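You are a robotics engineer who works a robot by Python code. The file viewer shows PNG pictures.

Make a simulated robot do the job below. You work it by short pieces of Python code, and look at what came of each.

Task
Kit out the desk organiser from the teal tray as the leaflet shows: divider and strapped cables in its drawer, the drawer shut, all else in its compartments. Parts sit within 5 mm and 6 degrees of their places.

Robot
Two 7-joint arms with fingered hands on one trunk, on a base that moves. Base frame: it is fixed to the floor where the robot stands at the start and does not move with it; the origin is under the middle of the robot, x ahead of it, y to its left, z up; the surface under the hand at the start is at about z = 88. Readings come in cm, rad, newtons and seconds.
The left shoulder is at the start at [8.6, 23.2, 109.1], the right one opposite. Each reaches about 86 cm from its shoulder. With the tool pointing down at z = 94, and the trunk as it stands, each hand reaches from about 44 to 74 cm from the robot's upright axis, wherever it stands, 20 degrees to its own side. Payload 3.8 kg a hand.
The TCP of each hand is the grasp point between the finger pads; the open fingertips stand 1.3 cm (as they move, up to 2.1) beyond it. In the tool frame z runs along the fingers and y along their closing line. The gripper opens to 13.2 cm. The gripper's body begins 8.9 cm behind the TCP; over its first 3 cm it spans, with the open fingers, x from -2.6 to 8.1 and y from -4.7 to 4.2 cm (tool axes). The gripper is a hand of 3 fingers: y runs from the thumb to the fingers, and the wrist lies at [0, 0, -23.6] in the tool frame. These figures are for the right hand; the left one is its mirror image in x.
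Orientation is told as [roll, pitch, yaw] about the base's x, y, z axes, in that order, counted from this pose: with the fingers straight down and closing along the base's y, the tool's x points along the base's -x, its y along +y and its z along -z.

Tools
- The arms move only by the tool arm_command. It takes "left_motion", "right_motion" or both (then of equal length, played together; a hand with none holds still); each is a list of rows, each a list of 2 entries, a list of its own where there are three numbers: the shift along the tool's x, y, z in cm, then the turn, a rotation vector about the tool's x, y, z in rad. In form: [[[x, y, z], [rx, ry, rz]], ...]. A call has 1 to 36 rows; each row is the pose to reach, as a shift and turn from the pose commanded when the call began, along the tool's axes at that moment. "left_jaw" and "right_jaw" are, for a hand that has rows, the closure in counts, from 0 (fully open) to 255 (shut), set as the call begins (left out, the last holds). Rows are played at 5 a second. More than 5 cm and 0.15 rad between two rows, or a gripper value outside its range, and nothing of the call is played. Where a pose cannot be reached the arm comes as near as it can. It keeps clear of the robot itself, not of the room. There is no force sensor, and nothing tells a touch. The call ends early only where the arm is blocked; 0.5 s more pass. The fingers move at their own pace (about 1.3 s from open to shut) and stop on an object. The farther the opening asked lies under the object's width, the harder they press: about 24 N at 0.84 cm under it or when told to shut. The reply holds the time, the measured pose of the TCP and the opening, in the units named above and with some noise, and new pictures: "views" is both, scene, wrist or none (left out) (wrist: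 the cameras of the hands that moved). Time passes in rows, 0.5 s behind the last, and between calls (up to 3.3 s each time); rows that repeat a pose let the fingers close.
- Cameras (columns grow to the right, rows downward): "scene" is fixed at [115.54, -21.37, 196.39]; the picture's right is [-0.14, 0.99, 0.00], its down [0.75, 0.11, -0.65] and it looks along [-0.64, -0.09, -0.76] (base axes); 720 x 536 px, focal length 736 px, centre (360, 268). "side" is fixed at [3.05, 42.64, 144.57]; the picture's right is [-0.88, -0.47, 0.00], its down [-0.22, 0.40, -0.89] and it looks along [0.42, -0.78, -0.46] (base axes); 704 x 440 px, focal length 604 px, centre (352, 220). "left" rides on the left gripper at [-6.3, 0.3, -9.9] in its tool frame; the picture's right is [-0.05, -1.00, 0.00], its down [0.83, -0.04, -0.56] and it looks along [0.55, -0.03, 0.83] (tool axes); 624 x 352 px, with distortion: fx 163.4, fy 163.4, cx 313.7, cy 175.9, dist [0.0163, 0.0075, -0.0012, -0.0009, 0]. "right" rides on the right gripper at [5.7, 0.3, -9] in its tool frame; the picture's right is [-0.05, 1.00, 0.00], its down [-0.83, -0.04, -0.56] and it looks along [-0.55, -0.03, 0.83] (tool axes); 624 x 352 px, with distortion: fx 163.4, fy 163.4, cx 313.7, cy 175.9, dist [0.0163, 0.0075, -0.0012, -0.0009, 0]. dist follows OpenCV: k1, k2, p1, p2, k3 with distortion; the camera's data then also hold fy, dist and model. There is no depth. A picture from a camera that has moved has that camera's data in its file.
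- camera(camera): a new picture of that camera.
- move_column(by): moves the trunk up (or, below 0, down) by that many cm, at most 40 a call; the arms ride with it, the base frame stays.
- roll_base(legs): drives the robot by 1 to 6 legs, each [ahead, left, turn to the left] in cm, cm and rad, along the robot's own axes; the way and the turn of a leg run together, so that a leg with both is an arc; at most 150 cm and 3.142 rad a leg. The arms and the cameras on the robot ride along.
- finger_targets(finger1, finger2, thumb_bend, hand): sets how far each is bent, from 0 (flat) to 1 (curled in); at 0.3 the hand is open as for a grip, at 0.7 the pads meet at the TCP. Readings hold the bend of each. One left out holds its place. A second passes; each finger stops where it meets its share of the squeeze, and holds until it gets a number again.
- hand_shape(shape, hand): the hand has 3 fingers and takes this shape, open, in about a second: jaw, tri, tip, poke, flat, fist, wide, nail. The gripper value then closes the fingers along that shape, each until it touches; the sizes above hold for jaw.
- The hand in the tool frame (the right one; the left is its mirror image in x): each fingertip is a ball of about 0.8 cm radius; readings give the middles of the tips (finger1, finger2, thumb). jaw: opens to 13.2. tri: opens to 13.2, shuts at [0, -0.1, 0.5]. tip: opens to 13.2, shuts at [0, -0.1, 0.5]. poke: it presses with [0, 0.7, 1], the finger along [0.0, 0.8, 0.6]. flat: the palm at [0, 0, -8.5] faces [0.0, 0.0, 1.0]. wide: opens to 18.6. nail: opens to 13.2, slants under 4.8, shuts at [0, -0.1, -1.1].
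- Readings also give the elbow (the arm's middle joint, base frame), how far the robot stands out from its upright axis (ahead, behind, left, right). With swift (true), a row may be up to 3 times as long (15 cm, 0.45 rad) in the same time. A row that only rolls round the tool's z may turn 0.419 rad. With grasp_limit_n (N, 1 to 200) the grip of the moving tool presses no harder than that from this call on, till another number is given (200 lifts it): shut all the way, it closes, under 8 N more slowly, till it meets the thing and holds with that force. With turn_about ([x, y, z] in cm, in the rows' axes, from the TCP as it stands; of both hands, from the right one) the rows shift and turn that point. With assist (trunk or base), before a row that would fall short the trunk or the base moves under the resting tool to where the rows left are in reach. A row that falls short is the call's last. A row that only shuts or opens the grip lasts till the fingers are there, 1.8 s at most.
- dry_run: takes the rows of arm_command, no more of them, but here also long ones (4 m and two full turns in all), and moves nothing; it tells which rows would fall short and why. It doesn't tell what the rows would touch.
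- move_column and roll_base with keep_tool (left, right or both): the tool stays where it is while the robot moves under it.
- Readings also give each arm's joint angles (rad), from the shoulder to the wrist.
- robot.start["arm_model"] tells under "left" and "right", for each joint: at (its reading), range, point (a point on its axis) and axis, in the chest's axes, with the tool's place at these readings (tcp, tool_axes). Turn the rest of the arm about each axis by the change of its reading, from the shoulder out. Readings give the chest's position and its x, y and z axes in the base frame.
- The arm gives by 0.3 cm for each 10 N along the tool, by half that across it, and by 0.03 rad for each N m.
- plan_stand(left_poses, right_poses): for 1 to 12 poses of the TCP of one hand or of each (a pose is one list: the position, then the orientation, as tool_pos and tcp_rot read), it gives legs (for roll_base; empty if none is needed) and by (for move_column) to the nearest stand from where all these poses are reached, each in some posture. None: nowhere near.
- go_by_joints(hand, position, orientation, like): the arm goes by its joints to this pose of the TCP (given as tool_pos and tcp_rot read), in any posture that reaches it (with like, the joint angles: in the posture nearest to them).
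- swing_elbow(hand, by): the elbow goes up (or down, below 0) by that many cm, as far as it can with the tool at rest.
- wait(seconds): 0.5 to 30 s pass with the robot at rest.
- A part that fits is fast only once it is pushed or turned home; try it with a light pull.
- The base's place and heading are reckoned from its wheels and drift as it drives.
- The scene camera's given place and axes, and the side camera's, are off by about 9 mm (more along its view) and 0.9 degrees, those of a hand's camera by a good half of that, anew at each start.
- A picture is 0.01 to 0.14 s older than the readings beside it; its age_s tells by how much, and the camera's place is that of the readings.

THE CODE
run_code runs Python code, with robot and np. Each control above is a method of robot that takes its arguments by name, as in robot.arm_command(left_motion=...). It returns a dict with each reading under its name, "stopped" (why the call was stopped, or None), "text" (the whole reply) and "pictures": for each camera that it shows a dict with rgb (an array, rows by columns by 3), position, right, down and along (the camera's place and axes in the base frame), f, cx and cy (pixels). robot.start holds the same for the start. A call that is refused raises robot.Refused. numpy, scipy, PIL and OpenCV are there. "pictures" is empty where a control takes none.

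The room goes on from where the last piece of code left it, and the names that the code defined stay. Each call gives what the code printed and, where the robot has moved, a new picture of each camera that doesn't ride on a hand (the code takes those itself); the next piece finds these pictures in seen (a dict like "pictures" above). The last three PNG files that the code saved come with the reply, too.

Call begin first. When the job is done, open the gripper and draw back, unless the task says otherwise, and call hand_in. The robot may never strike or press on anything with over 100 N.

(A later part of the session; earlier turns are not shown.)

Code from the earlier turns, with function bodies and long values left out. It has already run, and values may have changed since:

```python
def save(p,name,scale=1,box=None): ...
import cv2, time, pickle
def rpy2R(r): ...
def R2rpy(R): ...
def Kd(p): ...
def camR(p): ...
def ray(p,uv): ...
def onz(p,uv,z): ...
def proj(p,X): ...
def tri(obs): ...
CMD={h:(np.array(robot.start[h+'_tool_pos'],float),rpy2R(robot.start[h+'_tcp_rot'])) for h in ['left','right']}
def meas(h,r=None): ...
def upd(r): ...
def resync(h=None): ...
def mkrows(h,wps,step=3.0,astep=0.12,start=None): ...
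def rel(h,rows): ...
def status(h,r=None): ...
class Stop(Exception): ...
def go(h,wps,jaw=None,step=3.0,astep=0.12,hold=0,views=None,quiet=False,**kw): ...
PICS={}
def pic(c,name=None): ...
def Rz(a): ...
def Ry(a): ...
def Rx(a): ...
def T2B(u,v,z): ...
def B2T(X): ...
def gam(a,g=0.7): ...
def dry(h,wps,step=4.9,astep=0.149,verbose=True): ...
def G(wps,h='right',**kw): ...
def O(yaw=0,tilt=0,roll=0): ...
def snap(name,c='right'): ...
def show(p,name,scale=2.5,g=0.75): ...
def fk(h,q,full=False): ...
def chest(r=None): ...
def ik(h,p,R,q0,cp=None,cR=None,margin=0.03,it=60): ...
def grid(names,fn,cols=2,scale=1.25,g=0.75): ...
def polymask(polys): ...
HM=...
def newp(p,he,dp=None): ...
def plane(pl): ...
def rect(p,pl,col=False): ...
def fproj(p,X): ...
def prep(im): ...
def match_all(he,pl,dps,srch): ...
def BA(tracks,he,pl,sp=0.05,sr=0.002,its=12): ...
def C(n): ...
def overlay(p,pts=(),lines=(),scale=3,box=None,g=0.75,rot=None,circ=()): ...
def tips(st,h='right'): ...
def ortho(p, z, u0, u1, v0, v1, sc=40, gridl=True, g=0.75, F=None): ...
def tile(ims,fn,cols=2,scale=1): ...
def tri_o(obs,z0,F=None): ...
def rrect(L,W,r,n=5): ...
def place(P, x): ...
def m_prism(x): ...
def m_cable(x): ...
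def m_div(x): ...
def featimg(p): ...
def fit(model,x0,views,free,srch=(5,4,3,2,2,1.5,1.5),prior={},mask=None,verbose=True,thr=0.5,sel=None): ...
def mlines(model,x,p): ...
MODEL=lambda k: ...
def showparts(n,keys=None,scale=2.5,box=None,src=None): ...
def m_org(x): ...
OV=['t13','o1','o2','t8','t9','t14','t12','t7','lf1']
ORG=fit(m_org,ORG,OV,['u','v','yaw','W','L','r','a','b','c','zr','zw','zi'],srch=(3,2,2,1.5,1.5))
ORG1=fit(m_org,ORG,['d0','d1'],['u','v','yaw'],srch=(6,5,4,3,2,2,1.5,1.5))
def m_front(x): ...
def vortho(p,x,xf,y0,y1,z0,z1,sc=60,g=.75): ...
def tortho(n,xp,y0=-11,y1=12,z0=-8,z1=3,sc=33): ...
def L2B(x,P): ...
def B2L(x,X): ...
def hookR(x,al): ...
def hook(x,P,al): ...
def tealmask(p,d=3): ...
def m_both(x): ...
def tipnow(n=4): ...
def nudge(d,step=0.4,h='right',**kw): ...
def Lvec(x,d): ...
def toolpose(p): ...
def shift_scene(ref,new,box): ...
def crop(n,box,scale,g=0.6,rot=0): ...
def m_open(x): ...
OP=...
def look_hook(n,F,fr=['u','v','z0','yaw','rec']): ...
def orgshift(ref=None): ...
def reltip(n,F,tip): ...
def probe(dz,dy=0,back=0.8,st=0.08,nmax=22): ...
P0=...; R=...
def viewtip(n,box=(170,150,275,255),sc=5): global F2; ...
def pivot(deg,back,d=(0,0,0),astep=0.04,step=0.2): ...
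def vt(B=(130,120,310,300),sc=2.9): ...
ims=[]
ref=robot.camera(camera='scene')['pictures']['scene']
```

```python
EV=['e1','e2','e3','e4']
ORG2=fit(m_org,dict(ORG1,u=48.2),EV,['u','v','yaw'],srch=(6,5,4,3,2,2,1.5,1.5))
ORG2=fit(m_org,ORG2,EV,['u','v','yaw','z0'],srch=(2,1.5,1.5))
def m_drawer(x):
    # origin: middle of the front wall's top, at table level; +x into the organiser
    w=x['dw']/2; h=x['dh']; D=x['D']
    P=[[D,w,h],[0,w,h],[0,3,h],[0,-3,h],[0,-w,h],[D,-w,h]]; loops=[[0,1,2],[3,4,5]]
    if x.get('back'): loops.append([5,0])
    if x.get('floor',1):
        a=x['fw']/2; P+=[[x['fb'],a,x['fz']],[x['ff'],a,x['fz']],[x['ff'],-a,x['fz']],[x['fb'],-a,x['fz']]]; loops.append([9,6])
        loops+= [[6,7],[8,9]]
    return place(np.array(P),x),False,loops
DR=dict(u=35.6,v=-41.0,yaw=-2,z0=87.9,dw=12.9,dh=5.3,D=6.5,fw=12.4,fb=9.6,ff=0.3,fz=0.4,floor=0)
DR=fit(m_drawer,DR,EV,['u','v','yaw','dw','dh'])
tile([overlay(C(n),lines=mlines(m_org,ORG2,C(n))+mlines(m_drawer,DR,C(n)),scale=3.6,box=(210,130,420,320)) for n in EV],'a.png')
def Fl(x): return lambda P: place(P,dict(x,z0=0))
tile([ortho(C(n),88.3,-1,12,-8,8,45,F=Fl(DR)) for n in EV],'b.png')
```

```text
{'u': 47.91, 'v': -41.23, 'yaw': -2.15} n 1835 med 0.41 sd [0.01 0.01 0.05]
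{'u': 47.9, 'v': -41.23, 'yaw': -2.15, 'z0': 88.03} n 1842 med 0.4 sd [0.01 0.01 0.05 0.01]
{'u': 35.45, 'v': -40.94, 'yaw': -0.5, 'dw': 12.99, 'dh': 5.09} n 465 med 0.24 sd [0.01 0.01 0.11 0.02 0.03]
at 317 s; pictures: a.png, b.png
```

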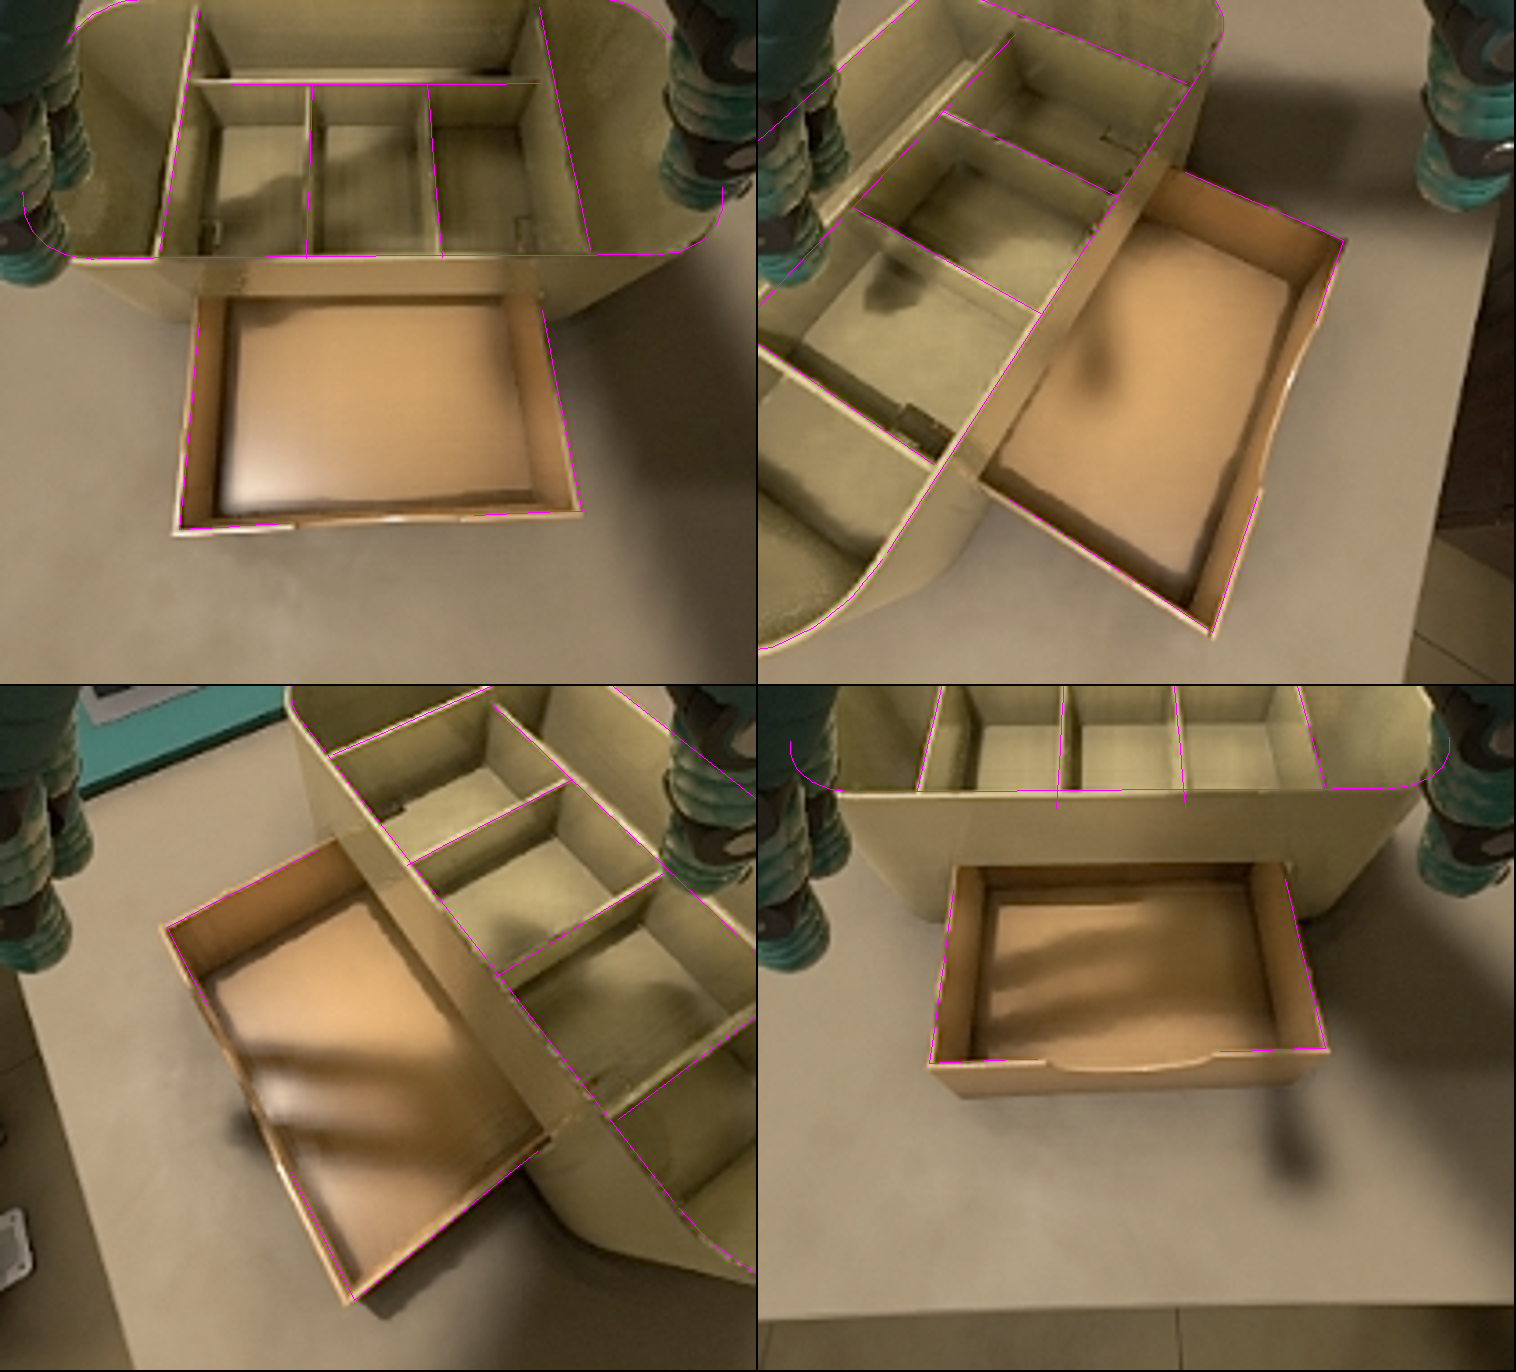

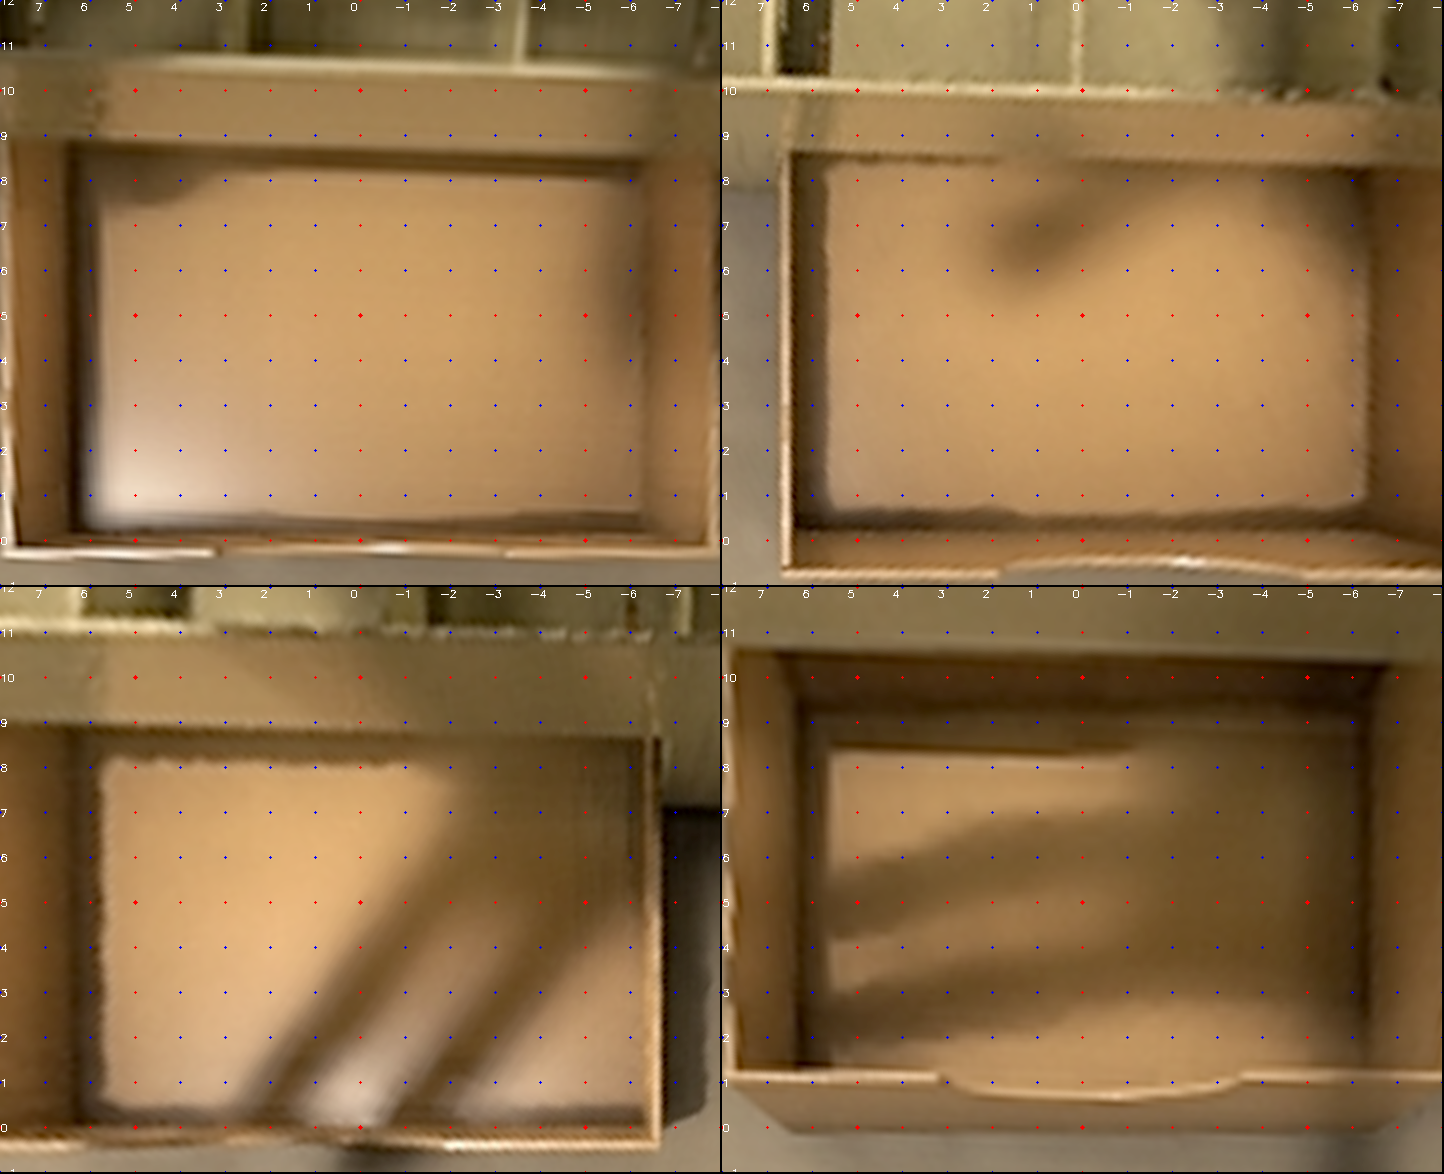

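```python
G([(T2B(35,-41,106),O(0,0))])
names=[]
def setjaw(j,n=3,**kw):
    p,R=CMD['right']; return go('right',[(p,R)],jaw=j,hold=n,quiet=True,**kw)
for sh in ['jaw','tip','nail','flat']:
    r=upd(robot.hand_shape(shape=sh,hand='right')); robot.wait(seconds=1)
    for j in ([0,150,200,222] if sh!='flat' else [0,100]):
        r=setjaw(j,6); print(sh,j,r['right_gripper_width'],r['right_fingertips'],r['right_bend'])
        if j in(222,100) or (sh=='flat') or (sh=='nail' and j==150): snap(f'{sh}{j}'); names.append(f'{sh}{j}')
    setjaw(0,6)
r=upd(robot.hand_shape(shape='jaw',hand='right'))
tile([tortho(n,2.05,-8,8,-8,3,33) for n in names],'a.png',3); print(names)
```

```text
right t=318.3 pos [ 15.8  -51.58 105.93] err [ 0.05 -0.02 -0.07] rot_err [-0.002, -0.005, 0.004] w 13.17 q [1.672, 1.269, -1.34, 1.414, 1.784, -1.632, -1.068] elb [-14.01, -51.64, 127.32] stopped None
jaw 0 13.17 [[1.16, 7.42, 0.65], [-1.17, 7.39, 0.58], [0.01, -7.59, 0.58]] [0.3, 0.3, 0.29]
jaw 150 5.42 [[1.09, 3.52, 0.52], [-1.22, 3.46, 0.52], [-0.02, -3.57, 0.4]] [0.54, 0.54, 0.54]
jaw 200 2.81 [[1.23, 2.16, 0.48], [-1.26, 2.24, 0.51], [-0.07, -2.39, 0.34]] [0.62, 0.62, 0.61]
jaw 222 1.61 [[1.17, 1.61, 0.52], [-1.15, 1.54, 0.54], [0.04, -1.68, 0.5]] [0.65, 0.65, 0.65]
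tip 0 13.23 [[1.22, 7.4, 0.48], [-1.19, 7.34, 0.54], [0.03, -7.54, 0.42]] [0.3, 0.3, 0.3]
tip 150 5.52 [[1.22, 3.5, 0.46], [-1.23, 3.45, 0.46], [-0.09, -3.74, 0.37]] [0.54, 0.54, 0.53]
tip 200 2.88 [[1.21, 2.17, 0.56], [-1.26, 2.21, 0.51], [0.0, -2.38, 0.4]] [0.62, 0.62, 0.61]
tip 222 1.6 [[1.22, 1.59, 0.55], [-1.21, 1.6, 0.49], [-0.03, -1.69, 0.47]] [0.65, 0.65, 0.66]
nail 0 13.12 [[1.21, 7.39, 0.5], [-1.17, 7.37, 0.46], [-0.02, -7.52, 0.38]] [0.3, 0.3, 0.3]
nail 150 5.45 [[1.16, 3.47, -0.7], [-1.2, 3.51, -0.67], [-0.03, -3.59, -0.82]] [0.56, 0.56, 0.42]
nail 200 2.94 [[1.23, 2.27, -1.05], [-1.19, 2.17, -1.08], [-0.06, -2.23, -1.18]] [0.66, 0.66, 0.51]
nail 222 1.66 [[1.16, 1.58, -1.09], [-1.21, 1.63, -1.1], [-0.03, -1.71, -1.2]] [0.71, 0.71, 0.54]
flat 0 0.0 [[1.17, 2.56, 1.54], [-1.23, 2.6, 1.61], [0.06, 2.29, 0.11]] [0.55, 0.54, 0.16]
flat 100 0.0 [[1.17, 2.56, 1.54], [-1.25, 2.68, 1.64], [-0.05, 2.45, -0.01]] [0.55, 0.54, 0.16]
['jaw222', 'tip222', 'nail150', 'nail222', 'flat0', 'flat100']
at 379 s; pictures: scene, side, a.png
```

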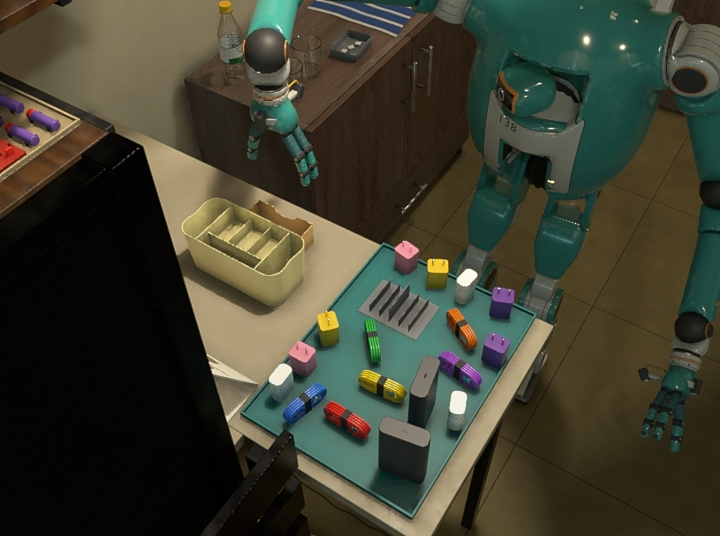

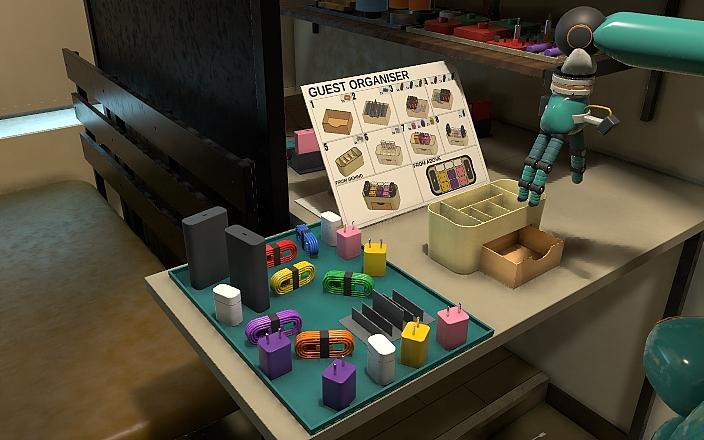

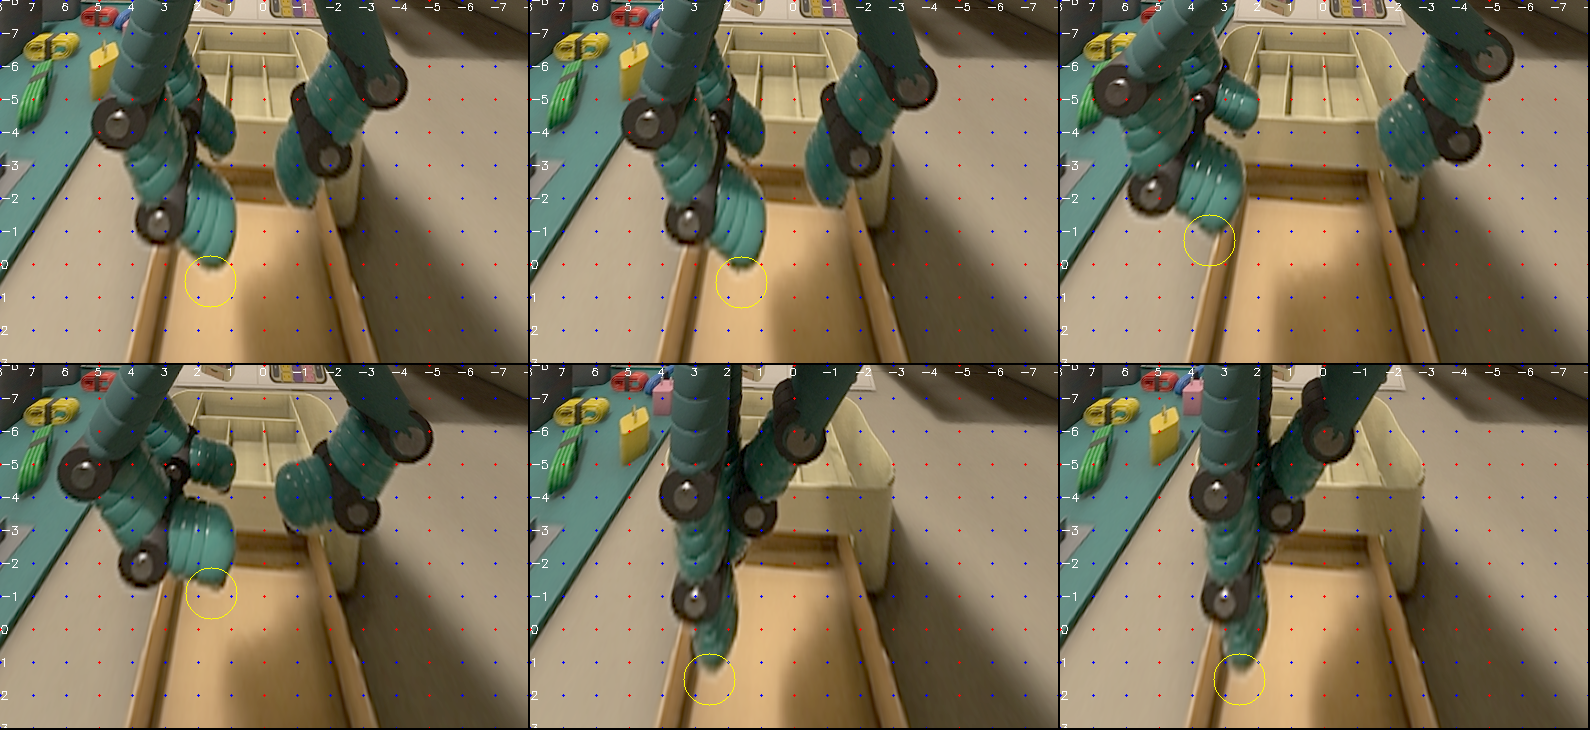

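```python
DR.update(D=6.0)
def measure_dr(names,dr=None,org=None,show=None,srch=(5,4,3,2,2,1.5,1.5)):
    org=fit(m_org,org or ORG2,names,['u','v','yaw'],srch=(3,2,2,1.5,1.5),verbose=False)
    dr=fit(m_drawer,dr or DR,names,['u','v','yaw'],srch=srch,verbose=False)
    X=B2L(org,L2B(dr,[0,0,dr['dh']]))
    print('org',[round(org[k],2) for k in('u','v','yaw')],'drawer',[round(dr[k],2) for k in('u','v','yaw')],'e',round(-5.5-X[0],2),'y',round(X[1],2),'dyaw',round(dr['yaw']-org['yaw'],2))
    return dr,org
measure_dr(EV)
Rp=O(ORG2['yaw']-90,0)
P=L2B(dict(DR,z0=88),[-1.55,0,3.2])
G([(P+[0,0,10],Rp)],jaw=170)
G([(P+[0,0,4],Rp),(P,Rp,0.8)])
p=snap('e5'); p['mask']=tealmask(p); DR2,O2=measure_dr(['e5'])
P0,R=toolpose('e5'); t=tipnow(2); print([B2L(DR2,P0+R@a) for a in t])
overlay(C('e5'),lines=mlines(m_org,O2,C('e5'))+mlines(m_drawer,DR2,C('e5')),scale=3,box=(100,60,500,350)).save('a.png')
```

```text
org [47.9, -41.23, -2.15] drawer [35.45, -40.94, -0.49] e 6.95 y -0.17 dyaw 1.66
right t=382.6 pos [ 14.92 -51.13 101.22] err [ 0.15 -0.08  0.02] rot_err [-0.004, 0.004, -0.0] w 4.44 q [1.641, 1.29, -1.44, 1.497, 1.785, -1.503, 0.578] elb [-15.15, -52.01, 126.13] stopped None
right t=384.4 pos [ 14.86 -51.2   91.  ] err [ 0.09 -0.15 -0.2 ] rot_err [0.0, -0.001, 0.003] w 4.44 q [1.492, 1.241, -1.496, 1.51, 1.703, -1.304, 0.593] elb [-14.0, -52.4, 122.38] stopped None
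Traceback (most recent call last):
  File "code54", line 14, in <module>
    p=snap('e5'); p['mask']=tealmask(p); DR2,O2=measure_dr(['e5'])
                                                ~~~~~~~~~~^^^^^^^^
  File "code54", line 4, in measure_dr
    org=fit(m_org,org or ORG2,names,['u','v','yaw'],srch=(3,2,2,1.5,1.5),verbose=False)
  File "code24", line 73, in fit
    J=np.vstack(Js);r=np.concatenate(rs);w0=np.concatenate(ws)
ValueError: need at least one array to concatenate
at 385 s; pictures: scene, side
```

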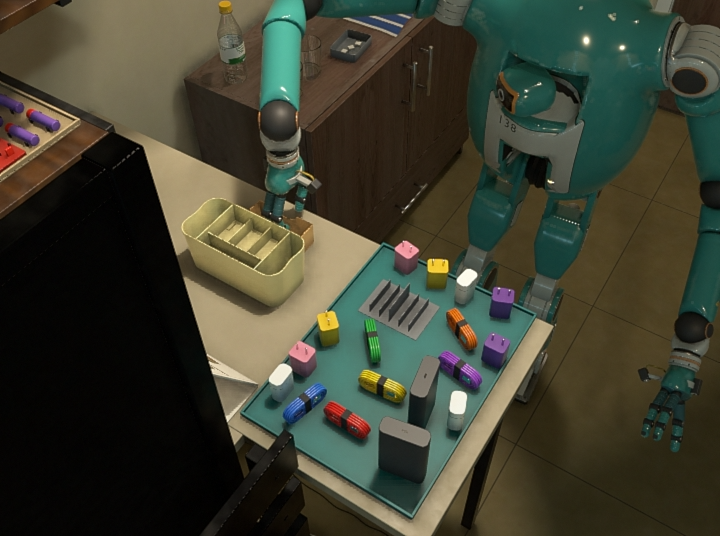

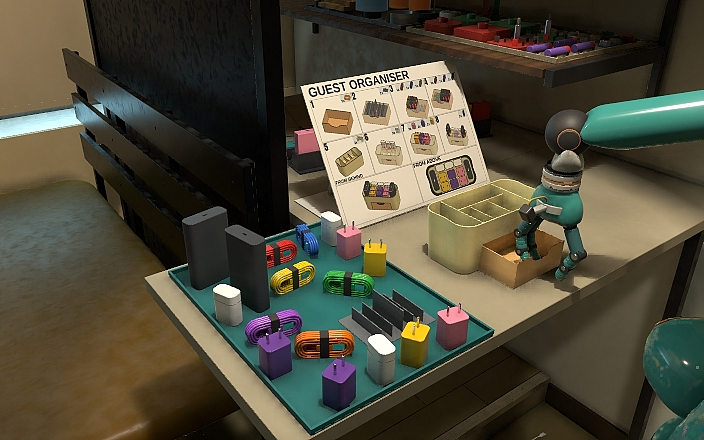

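```python
def fit(model,x0,views,free,srch=(5,4,3,2,2,1.5,1.5),prior={},mask=None,verbose=True,thr=0.5,sel=None):
    x=dict(x0); cams=[]
    for n in views:
        p0=PICS[n] if isinstance(n,str) else n
        featimg(p0); cams.append(C(n) if (p0['rgb'].shape[1]==624 and not p0.get('raw')) else p0)
    for sr in srch:
        P,hull,loops=model(x); Js=[];rs=[];ws=[]
        Pd=[]
        for k in free:
            y=dict(x); y[k]=y.get(k,0)+1e-3; Pd.append(model(y)[0])
        for p in cams:
            uv,zc=fproj(p,P); Hh,Ww=p['rgb'].shape[:2]
            Ls=list(loops)
            if hull:
                if zc.min()<2 or np.abs(uv).max()>2500: continue
                hi=cv2.convexHull(uv.astype(np.float32),returnPoints=False).ravel().tolist(); Ls.append(hi+hi[:1])
            segs={(min(a,b),max(a,b)) for L in Ls for a,b in zip(L[:-1],L[1:])}
            I=[];Jx=[];T=[];DT=[]
            for a,b in segs:
                l=np.linalg.norm(P[a]-P[b])
                if l<0.005: continue
                n=int(np.ceil(l/0.14))
                for t in (np.arange(n)+.5)/n: I.append(a);Jx.append(b);T.append(t);DT.append(1/n)
            I=np.array(I);Jx=np.array(Jx);T=np.array(T)[:,None];DT=np.array(DT)
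            S=lambda P,dt=0: fproj(p,P[I]*(1-T-dt)+P[Jx]*(T+dt))[0]
            s0,z0=fproj(p,P[I]*(1-T)+P[Jx]*T); tg=S(P,0.001)-s0; ln=np.linalg.norm(tg,axis=1); Wt=np.minimum(ln/0.001*DT/1.5,1.5)
            tg/=ln[:,None]+1e-12; nr=np.c_[-tg[:,1],tg[:,0]]
            ok=(s0[:,0]>3)&(s0[:,0]<Ww-4)&(s0[:,1]>3)&(s0[:,1]<Hh-4)&(z0>2)
            s0c=np.clip(s0,-50,1000)
            mk=p.get('mask',HM if mask is None else mask) if Ww==624 else p.get('mask')
            if mk is not None and mk is not False:
                ii=np.clip(np.round(s0c).astype(int),0,[Ww-1,Hh-1]); ok&=~mk[ii[:,1],ii[:,0]]
            if sel is not None: ok&=sel(P[I]*(1-T)+P[Jx]*T,p)
            if not ok.any(): continue
            ds=np.arange(-sr-0.5,sr+0.51,0.25)
            Q=(s0c[:,None]+ds[None,:,None]*nr[:,None]).astype(np.float32)
            F=cv2.remap(p['_f'],Q[...,0],Q[...,1],cv2.INTER_CUBIC)
            g=np.linalg.norm(F[:,4:]-F[:,:-4],axis=2); dd=ds[2:-2]
            lm=np.zeros_like(g,bool); lm[:,1:-1]=(g[:,1:-1]>=g[:,:-2])&(g[:,1:-1]>=g[:,2:])
            j=np.argmax(g*lm*np.exp(-0.5*(dd/sr)**2),1); ar=np.arange(len(j)); ok&=lm[ar,j]&(g[ar,j]>thr)
            j=np.clip(j,1,len(dd)-2); den=g[ar,j-1]-2*g[ar,j]+g[ar,j+1]
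            d=dd[j]+0.25*np.clip(0.5*(g[ar,j-1]-g[ar,j+1])/np.where(abs(den)>1e-9,den,-1),-.5,.5)
            J=np.stack([((S(Q_)-s0)*nr).sum(1)/1e-3 for Q_ in Pd],1)
            Js.append(J[ok]);rs.append(d[ok]);ws.append((Wt*np.minimum(1,g[ar,j]/2))[ok])
        J=np.vstack(Js);r=np.concatenate(rs);w0=np.concatenate(ws)
        pr=np.array([1/prior.get(k,5.0)**2 for k in free]); dx0=np.array([x.get(k,0)-x0.get(k,0) for k in free]); dx=np.zeros(len(free))
        for it in range(6):
            w=w0/(1+((r-J@dx)/(0.3*sr if it else 2*sr))**2)/0.5**2/4
            H=J.T@(J*w[:,None])+np.diag(pr); dx=np.linalg.solve(H,J.T@(w*r)-pr*dx0)
        for k,d in zip(free,dx): x[k]=float(x.get(k,0)+d)
    if verbose: print({k:round(x[k],2) for k in free},'n',len(r),'med',round(float(np.median(abs(r-J@dx))),2),'sd',np.sqrt(np.diag(np.linalg.inv(H))))
    return x
DR2,O2=measure_dr(['e5'])
P0,R=toolpose('e5'); t=tipnow(2); print([B2L(DR2,P0+R@a) for a in t])
ref=robot.camera(camera='scene')['pictures']['scene']
nudge(Lvec(ORG2,[-1.5,0,0]),0.25); print(orgshift(ref))
p=snap('e6'); p['mask']=tealmask(p); DR2,O2=measure_dr(['e6'],dict(DR2,u=DR2['u']-1.0))
P0,R=toolpose('e6'); t=tipnow(2); print([B2L(DR2,P0+R@a) for a in t])
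overlay(C('e6'),lines=mlines(m_drawer,DR2,C('e6')),scale=3,box=(60,60,500,350)).save('a.png')
```

```text
org [47.65, -41.27, -1.85] drawer [35.39, -41.0, -0.62] e 6.76 y -0.12 dyaw 1.23
[array([1.53, 1.23, 2.68]), array([ 1.51, -1.1 ,  2.67]), array([-4.57,  0.15,  2.85])]
[ 0.02  0.02 -0.01 -0.02]
org [47.69, -41.15, -1.91] drawer [34.22, -40.99, -2.06] e 7.97 y -0.29 dyaw -0.15
[array([1.3 , 1.18, 2.75]), array([ 1.33, -1.15,  2.73]), array([-4.77, -0.04,  2.9 ])]
at 389 s; pictures: scene, side, a.png
```

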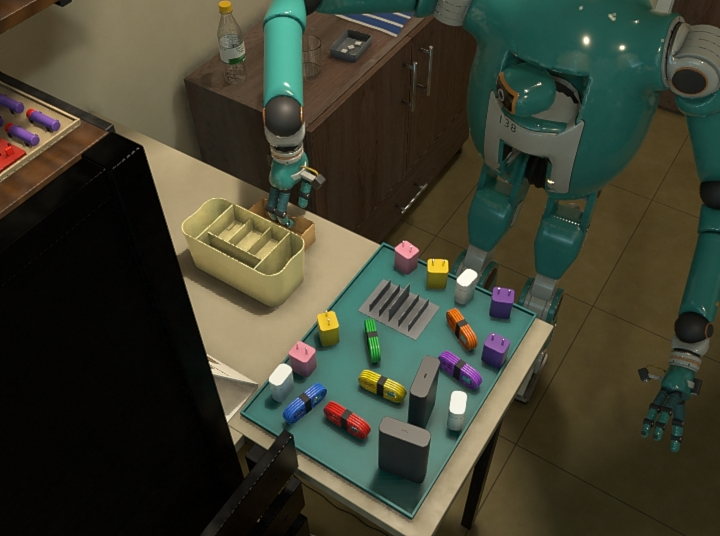

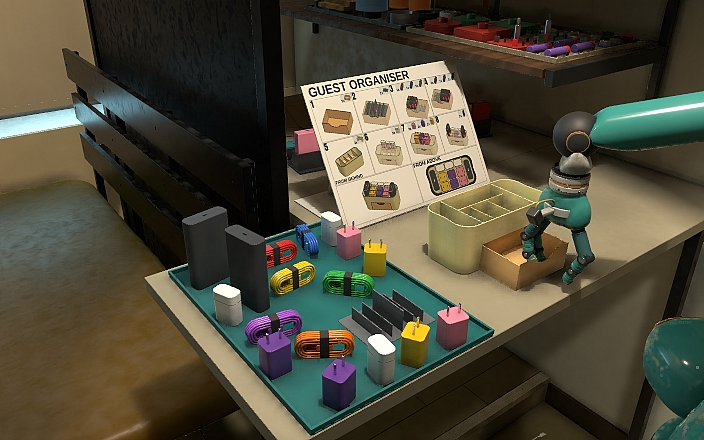

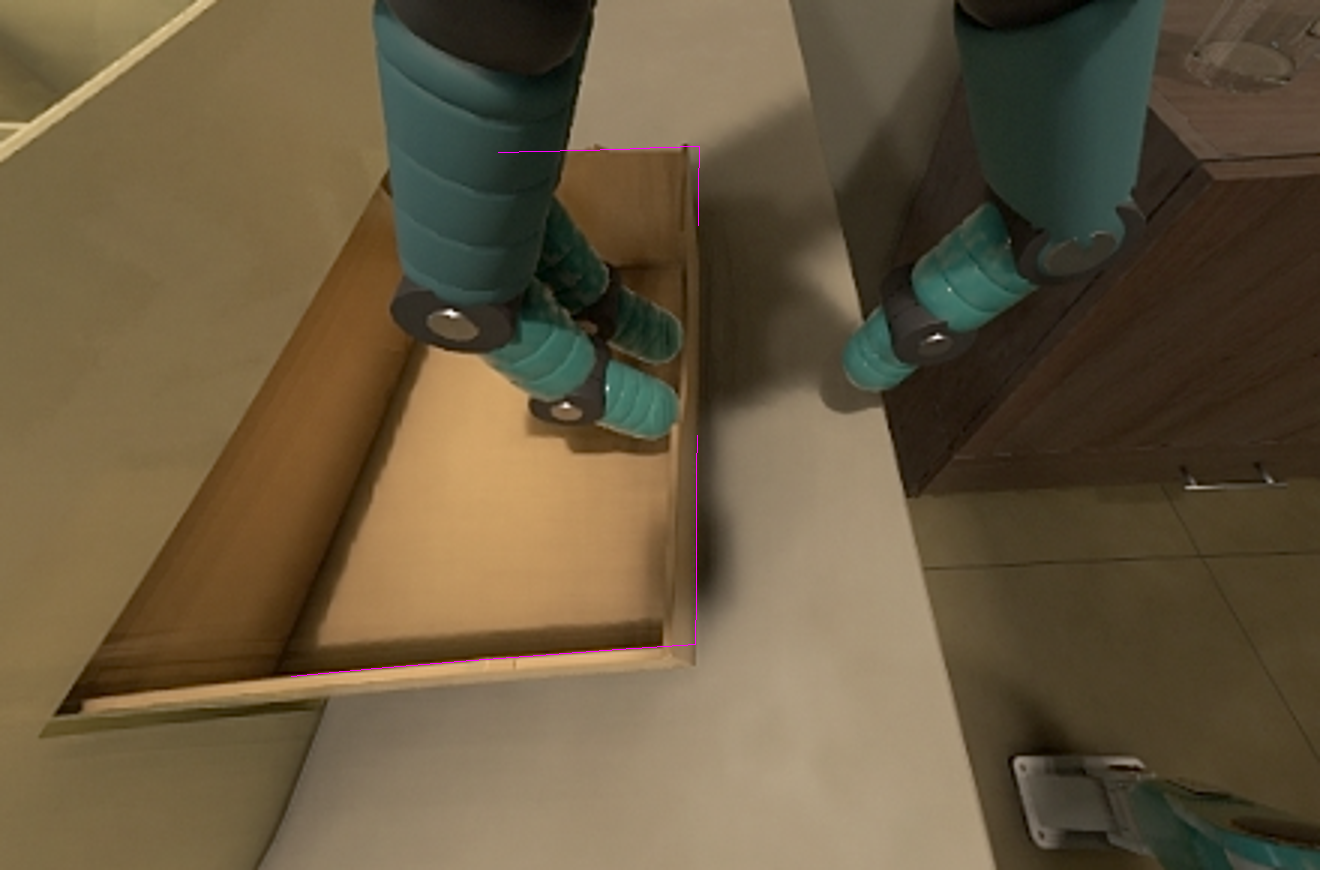

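```python
nudge(Lvec(ORG2,[-0.6,0,0]),0.15); print(orgshift(ref))
nudge(Lvec(ORG2,[0.8,0,0]),0.3); nudge([0,0,9],1.5)
setjaw(0)
G([(T2B(40,-41,102),O(-70,0))]); snap('f1')
G([(T2B(39,-41,102),O(70,0))]); snap('f2')
G([(T2B(44,-41,103),O(0,-8))]); snap('f3')
G([(T2B(36,-41,100),O(0,0))]); snap('f4')
FV=['f1','f2','f3','f4']
def m_drawer(x):
    # origin: middle of the outer top edge of the front wall, at table level; +x into the organiser
    w=x['dw']/2; h=x['dh']; D=x['D']; t=x['t']; P=[];loops=[]; s=x.get('sl',0)
    for o in (0,t):
        i=len(P); P+=[[D,w-o,h+s*D],[o,w-o,h],[o,3,h],[o,-3,h],[o,-w+o,h],[D,-w+o,h+s*D]]; loops+=[[i,i+1,i+2],[i+3,i+4,i+5]]
    return place(np.array(P),x),False,loops
def m_org(x):
    P=[];loops=[]
    def seg(*pts): i=len(P); P.extend(pts); loops.append(list(range(i,i+len(pts))))
    a=x['a']; b=x['b']; c=x['c']
    for o in (x['t']/2,-x['t']/2):
        W=x['W']/2+o; Lh=x['L']/2+o; r=x['r']+o
        seg([W,8.5,x['zr']],[W,-8.5,x['zr']]); seg([-W,8.5,x['zr']],[-W,-8.5,x['zr']])
        for s_ in (1,-1):
            seg([W-.4,s_*a+o,x['zw']],[-W+.4,s_*a+o,x['zw']]); seg([c-.2,s_*b+o,x['zi']],[-W+.6,s_*b+o,x['zi']])
        seg([c+o,a-.2,x['zi']],[c+o,-a+.2,x['zi']])
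        for sx in (1,-1):
            for sy in (1,-1): seg(*[[sx*(W-r+r*np.cos(t)),sy*(Lh-r+r*np.sin(t)),x['zr']] for t in np.linspace(0,1.2,6)])
    return place(np.array(P),x),False,loops
ORG['t']=0.2
ORGn=fit(m_org,ORG,OV,['u','v','yaw','W','L','r','a','b','c','zr','zw','zi','t'],srch=(1.5,1.2,1.2,1,1))
ORG2=dict(ORGn,u=47.9,v=-41.23,yaw=-2.15)
ORG2=fit(m_org,ORG2,EV+FV,['u','v','yaw','z0'],srch=(2,1.5,1.2,1,1))
DR=dict(u=33.65,v=-41,yaw=-2,z0=88,dw=13.2,dh=5.05,D=7.5,t=0.25,sl=0.02)
DR=fit(m_drawer,DR,FV,['u','v','yaw'],srch=(4,3,2,1.5,1.2))
DR=fit(m_drawer,DR,FV,['u','v','yaw','dw','dh','t','sl'],srch=(1.5,1.2,1,1))
print(B2L(ORG2,L2B(DR,[0,0,DR['dh']])))
tile([overlay(C(n),lines=mlines(m_drawer,DR,C(n)),scale=3.8,box=(210,140,420,320)) for n in FV],'a.png')
```

```text
[ 0.01  0.02 -0.02 -0.02]
right t=395.6 pos [ 20.56 -53.74 101.95] err [ 0.23 -0.19 -0.05] rot_err [0.001, 0.003, 0.004] w 13.16 q [1.672, 1.098, -1.436, 1.127, 1.785, -1.56, 0.019] elb [-8.95, -49.79, 125.22] stopped None
right t=400.6 pos [ 19.4  -53.29 101.91] err [-0.02 -0.14 -0.09] rot_err [0.003, -0.001, 0.006] w 13.16 q [1.599, 1.126, -1.318, 1.197, 1.719, -1.599, -2.388] elb [-10.21, -50.39, 124.34] stopped None
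right t=403.8 pos [ 23.83 -55.15 102.98] err [-0.17 -0.01 -0.02] rot_err [-0.001, -0.002, 0.031] w 13.16 q [1.726, 0.646, -1.412, 0.232, 1.698, -1.794, -1.663] elb [1.87, -40.18, 123.37] stopped None
right t=405.7 pos [ 16.38 -52.07  99.9 ] err [-0.29 -0.12 -0.1 ] rot_err [-0.0, -0.001, 0.026] w 13.16 q [1.553, 1.234, -1.339, 1.41, 1.73, -1.529, -1.096] elb [-13.77, -51.76, 124.22] stopped None
{'u': 47.61, 'v': -40.78, 'yaw': -1.53, 'W': 10.82, 'L': 22.87, 'r': 2.84, 'a': 6.77, 'b': 2.25, 'c': 2.28, 'zr': 10.07, 'zw': 9.71, 'zi': 8.62, 't': 0.02} n 10541 med 0.3 sd [0.   0.   0.03 0.01 0.07 0.06 0.   0.   0.01 0.01 0.01 0.01 0.  ]
{'u': 47.92, 'v': -41.27, 'yaw': -2.22, 'z0': 87.99} n 8990 med 0.34 sd [0.   0.   0.03 0.01]
{'u': 33.94, 'v': -40.73, 'yaw': -2.43} n 1087 med 0.3 sd [0.01 0.01 0.08]
{'u': 33.97, 'v': -40.77, 'yaw': -2.31, 'dw': 13.08, 'dh': 5.08, 't': 0.16, 'sl': 0.03} n 1137 med 0.22 sd [0.01 0.01 0.07 0.01 0.03 0.01 0.01]
[-13.95  -0.04   5.09]
at 406 s; pictures: scene, side, a.png
```

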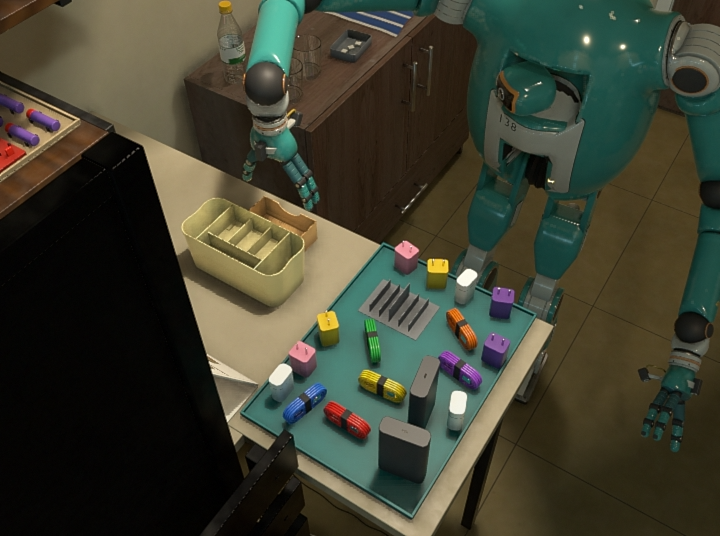

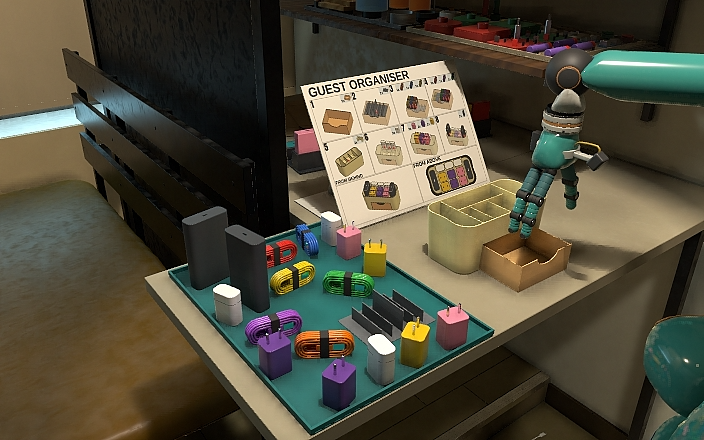

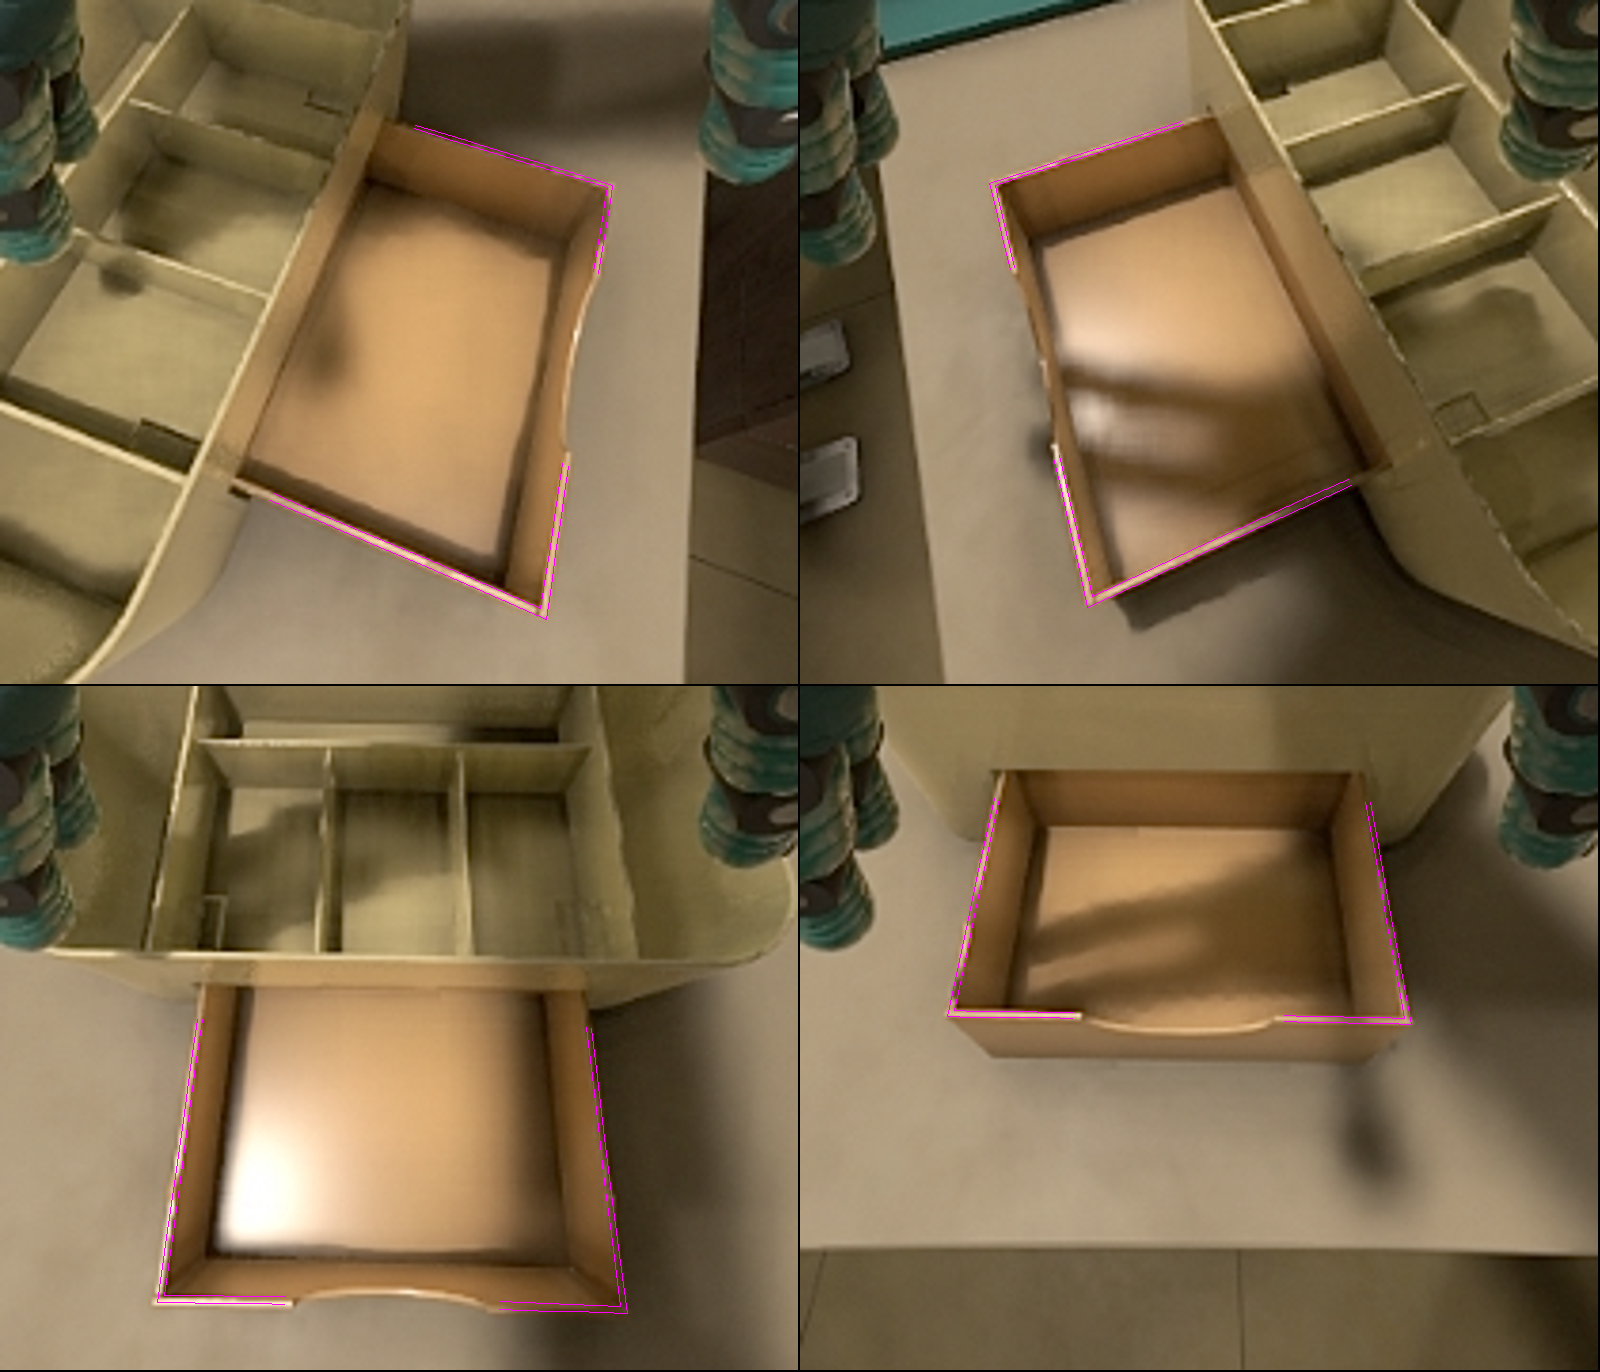

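```python
resync('right')
def m_dfloor(x):
    a=x['fw']/2; z=x['fz']; s=0.02
    P=[[x['fb'],a,z+s*x['fb']],[x['ff'],a,z],[x['ff'],-a,z],[x['fb'],-a,z+s*x['fb']]]
    return place(np.array(P),x),False,[[0,1,2,3,0]]
tile([ortho(C(n),88.35,-15,-3,-8,8,48,F=Fl(ORG2),g=0.55) for n in ['f1','f2','f3','f4']],'a.png')
for n in ['f1','f2','f3','f4']: print(n,B2L(ORG2,C(n)['position']))
```

```text
f1 [-9.56  6.73 24.82]
f2 [-11.5   -6.48  24.9 ]
f3 [-9.58  0.64 26.82]
f4 [-19.14  -0.1   22.8 ]
at 406 s; pictures: a.png
```

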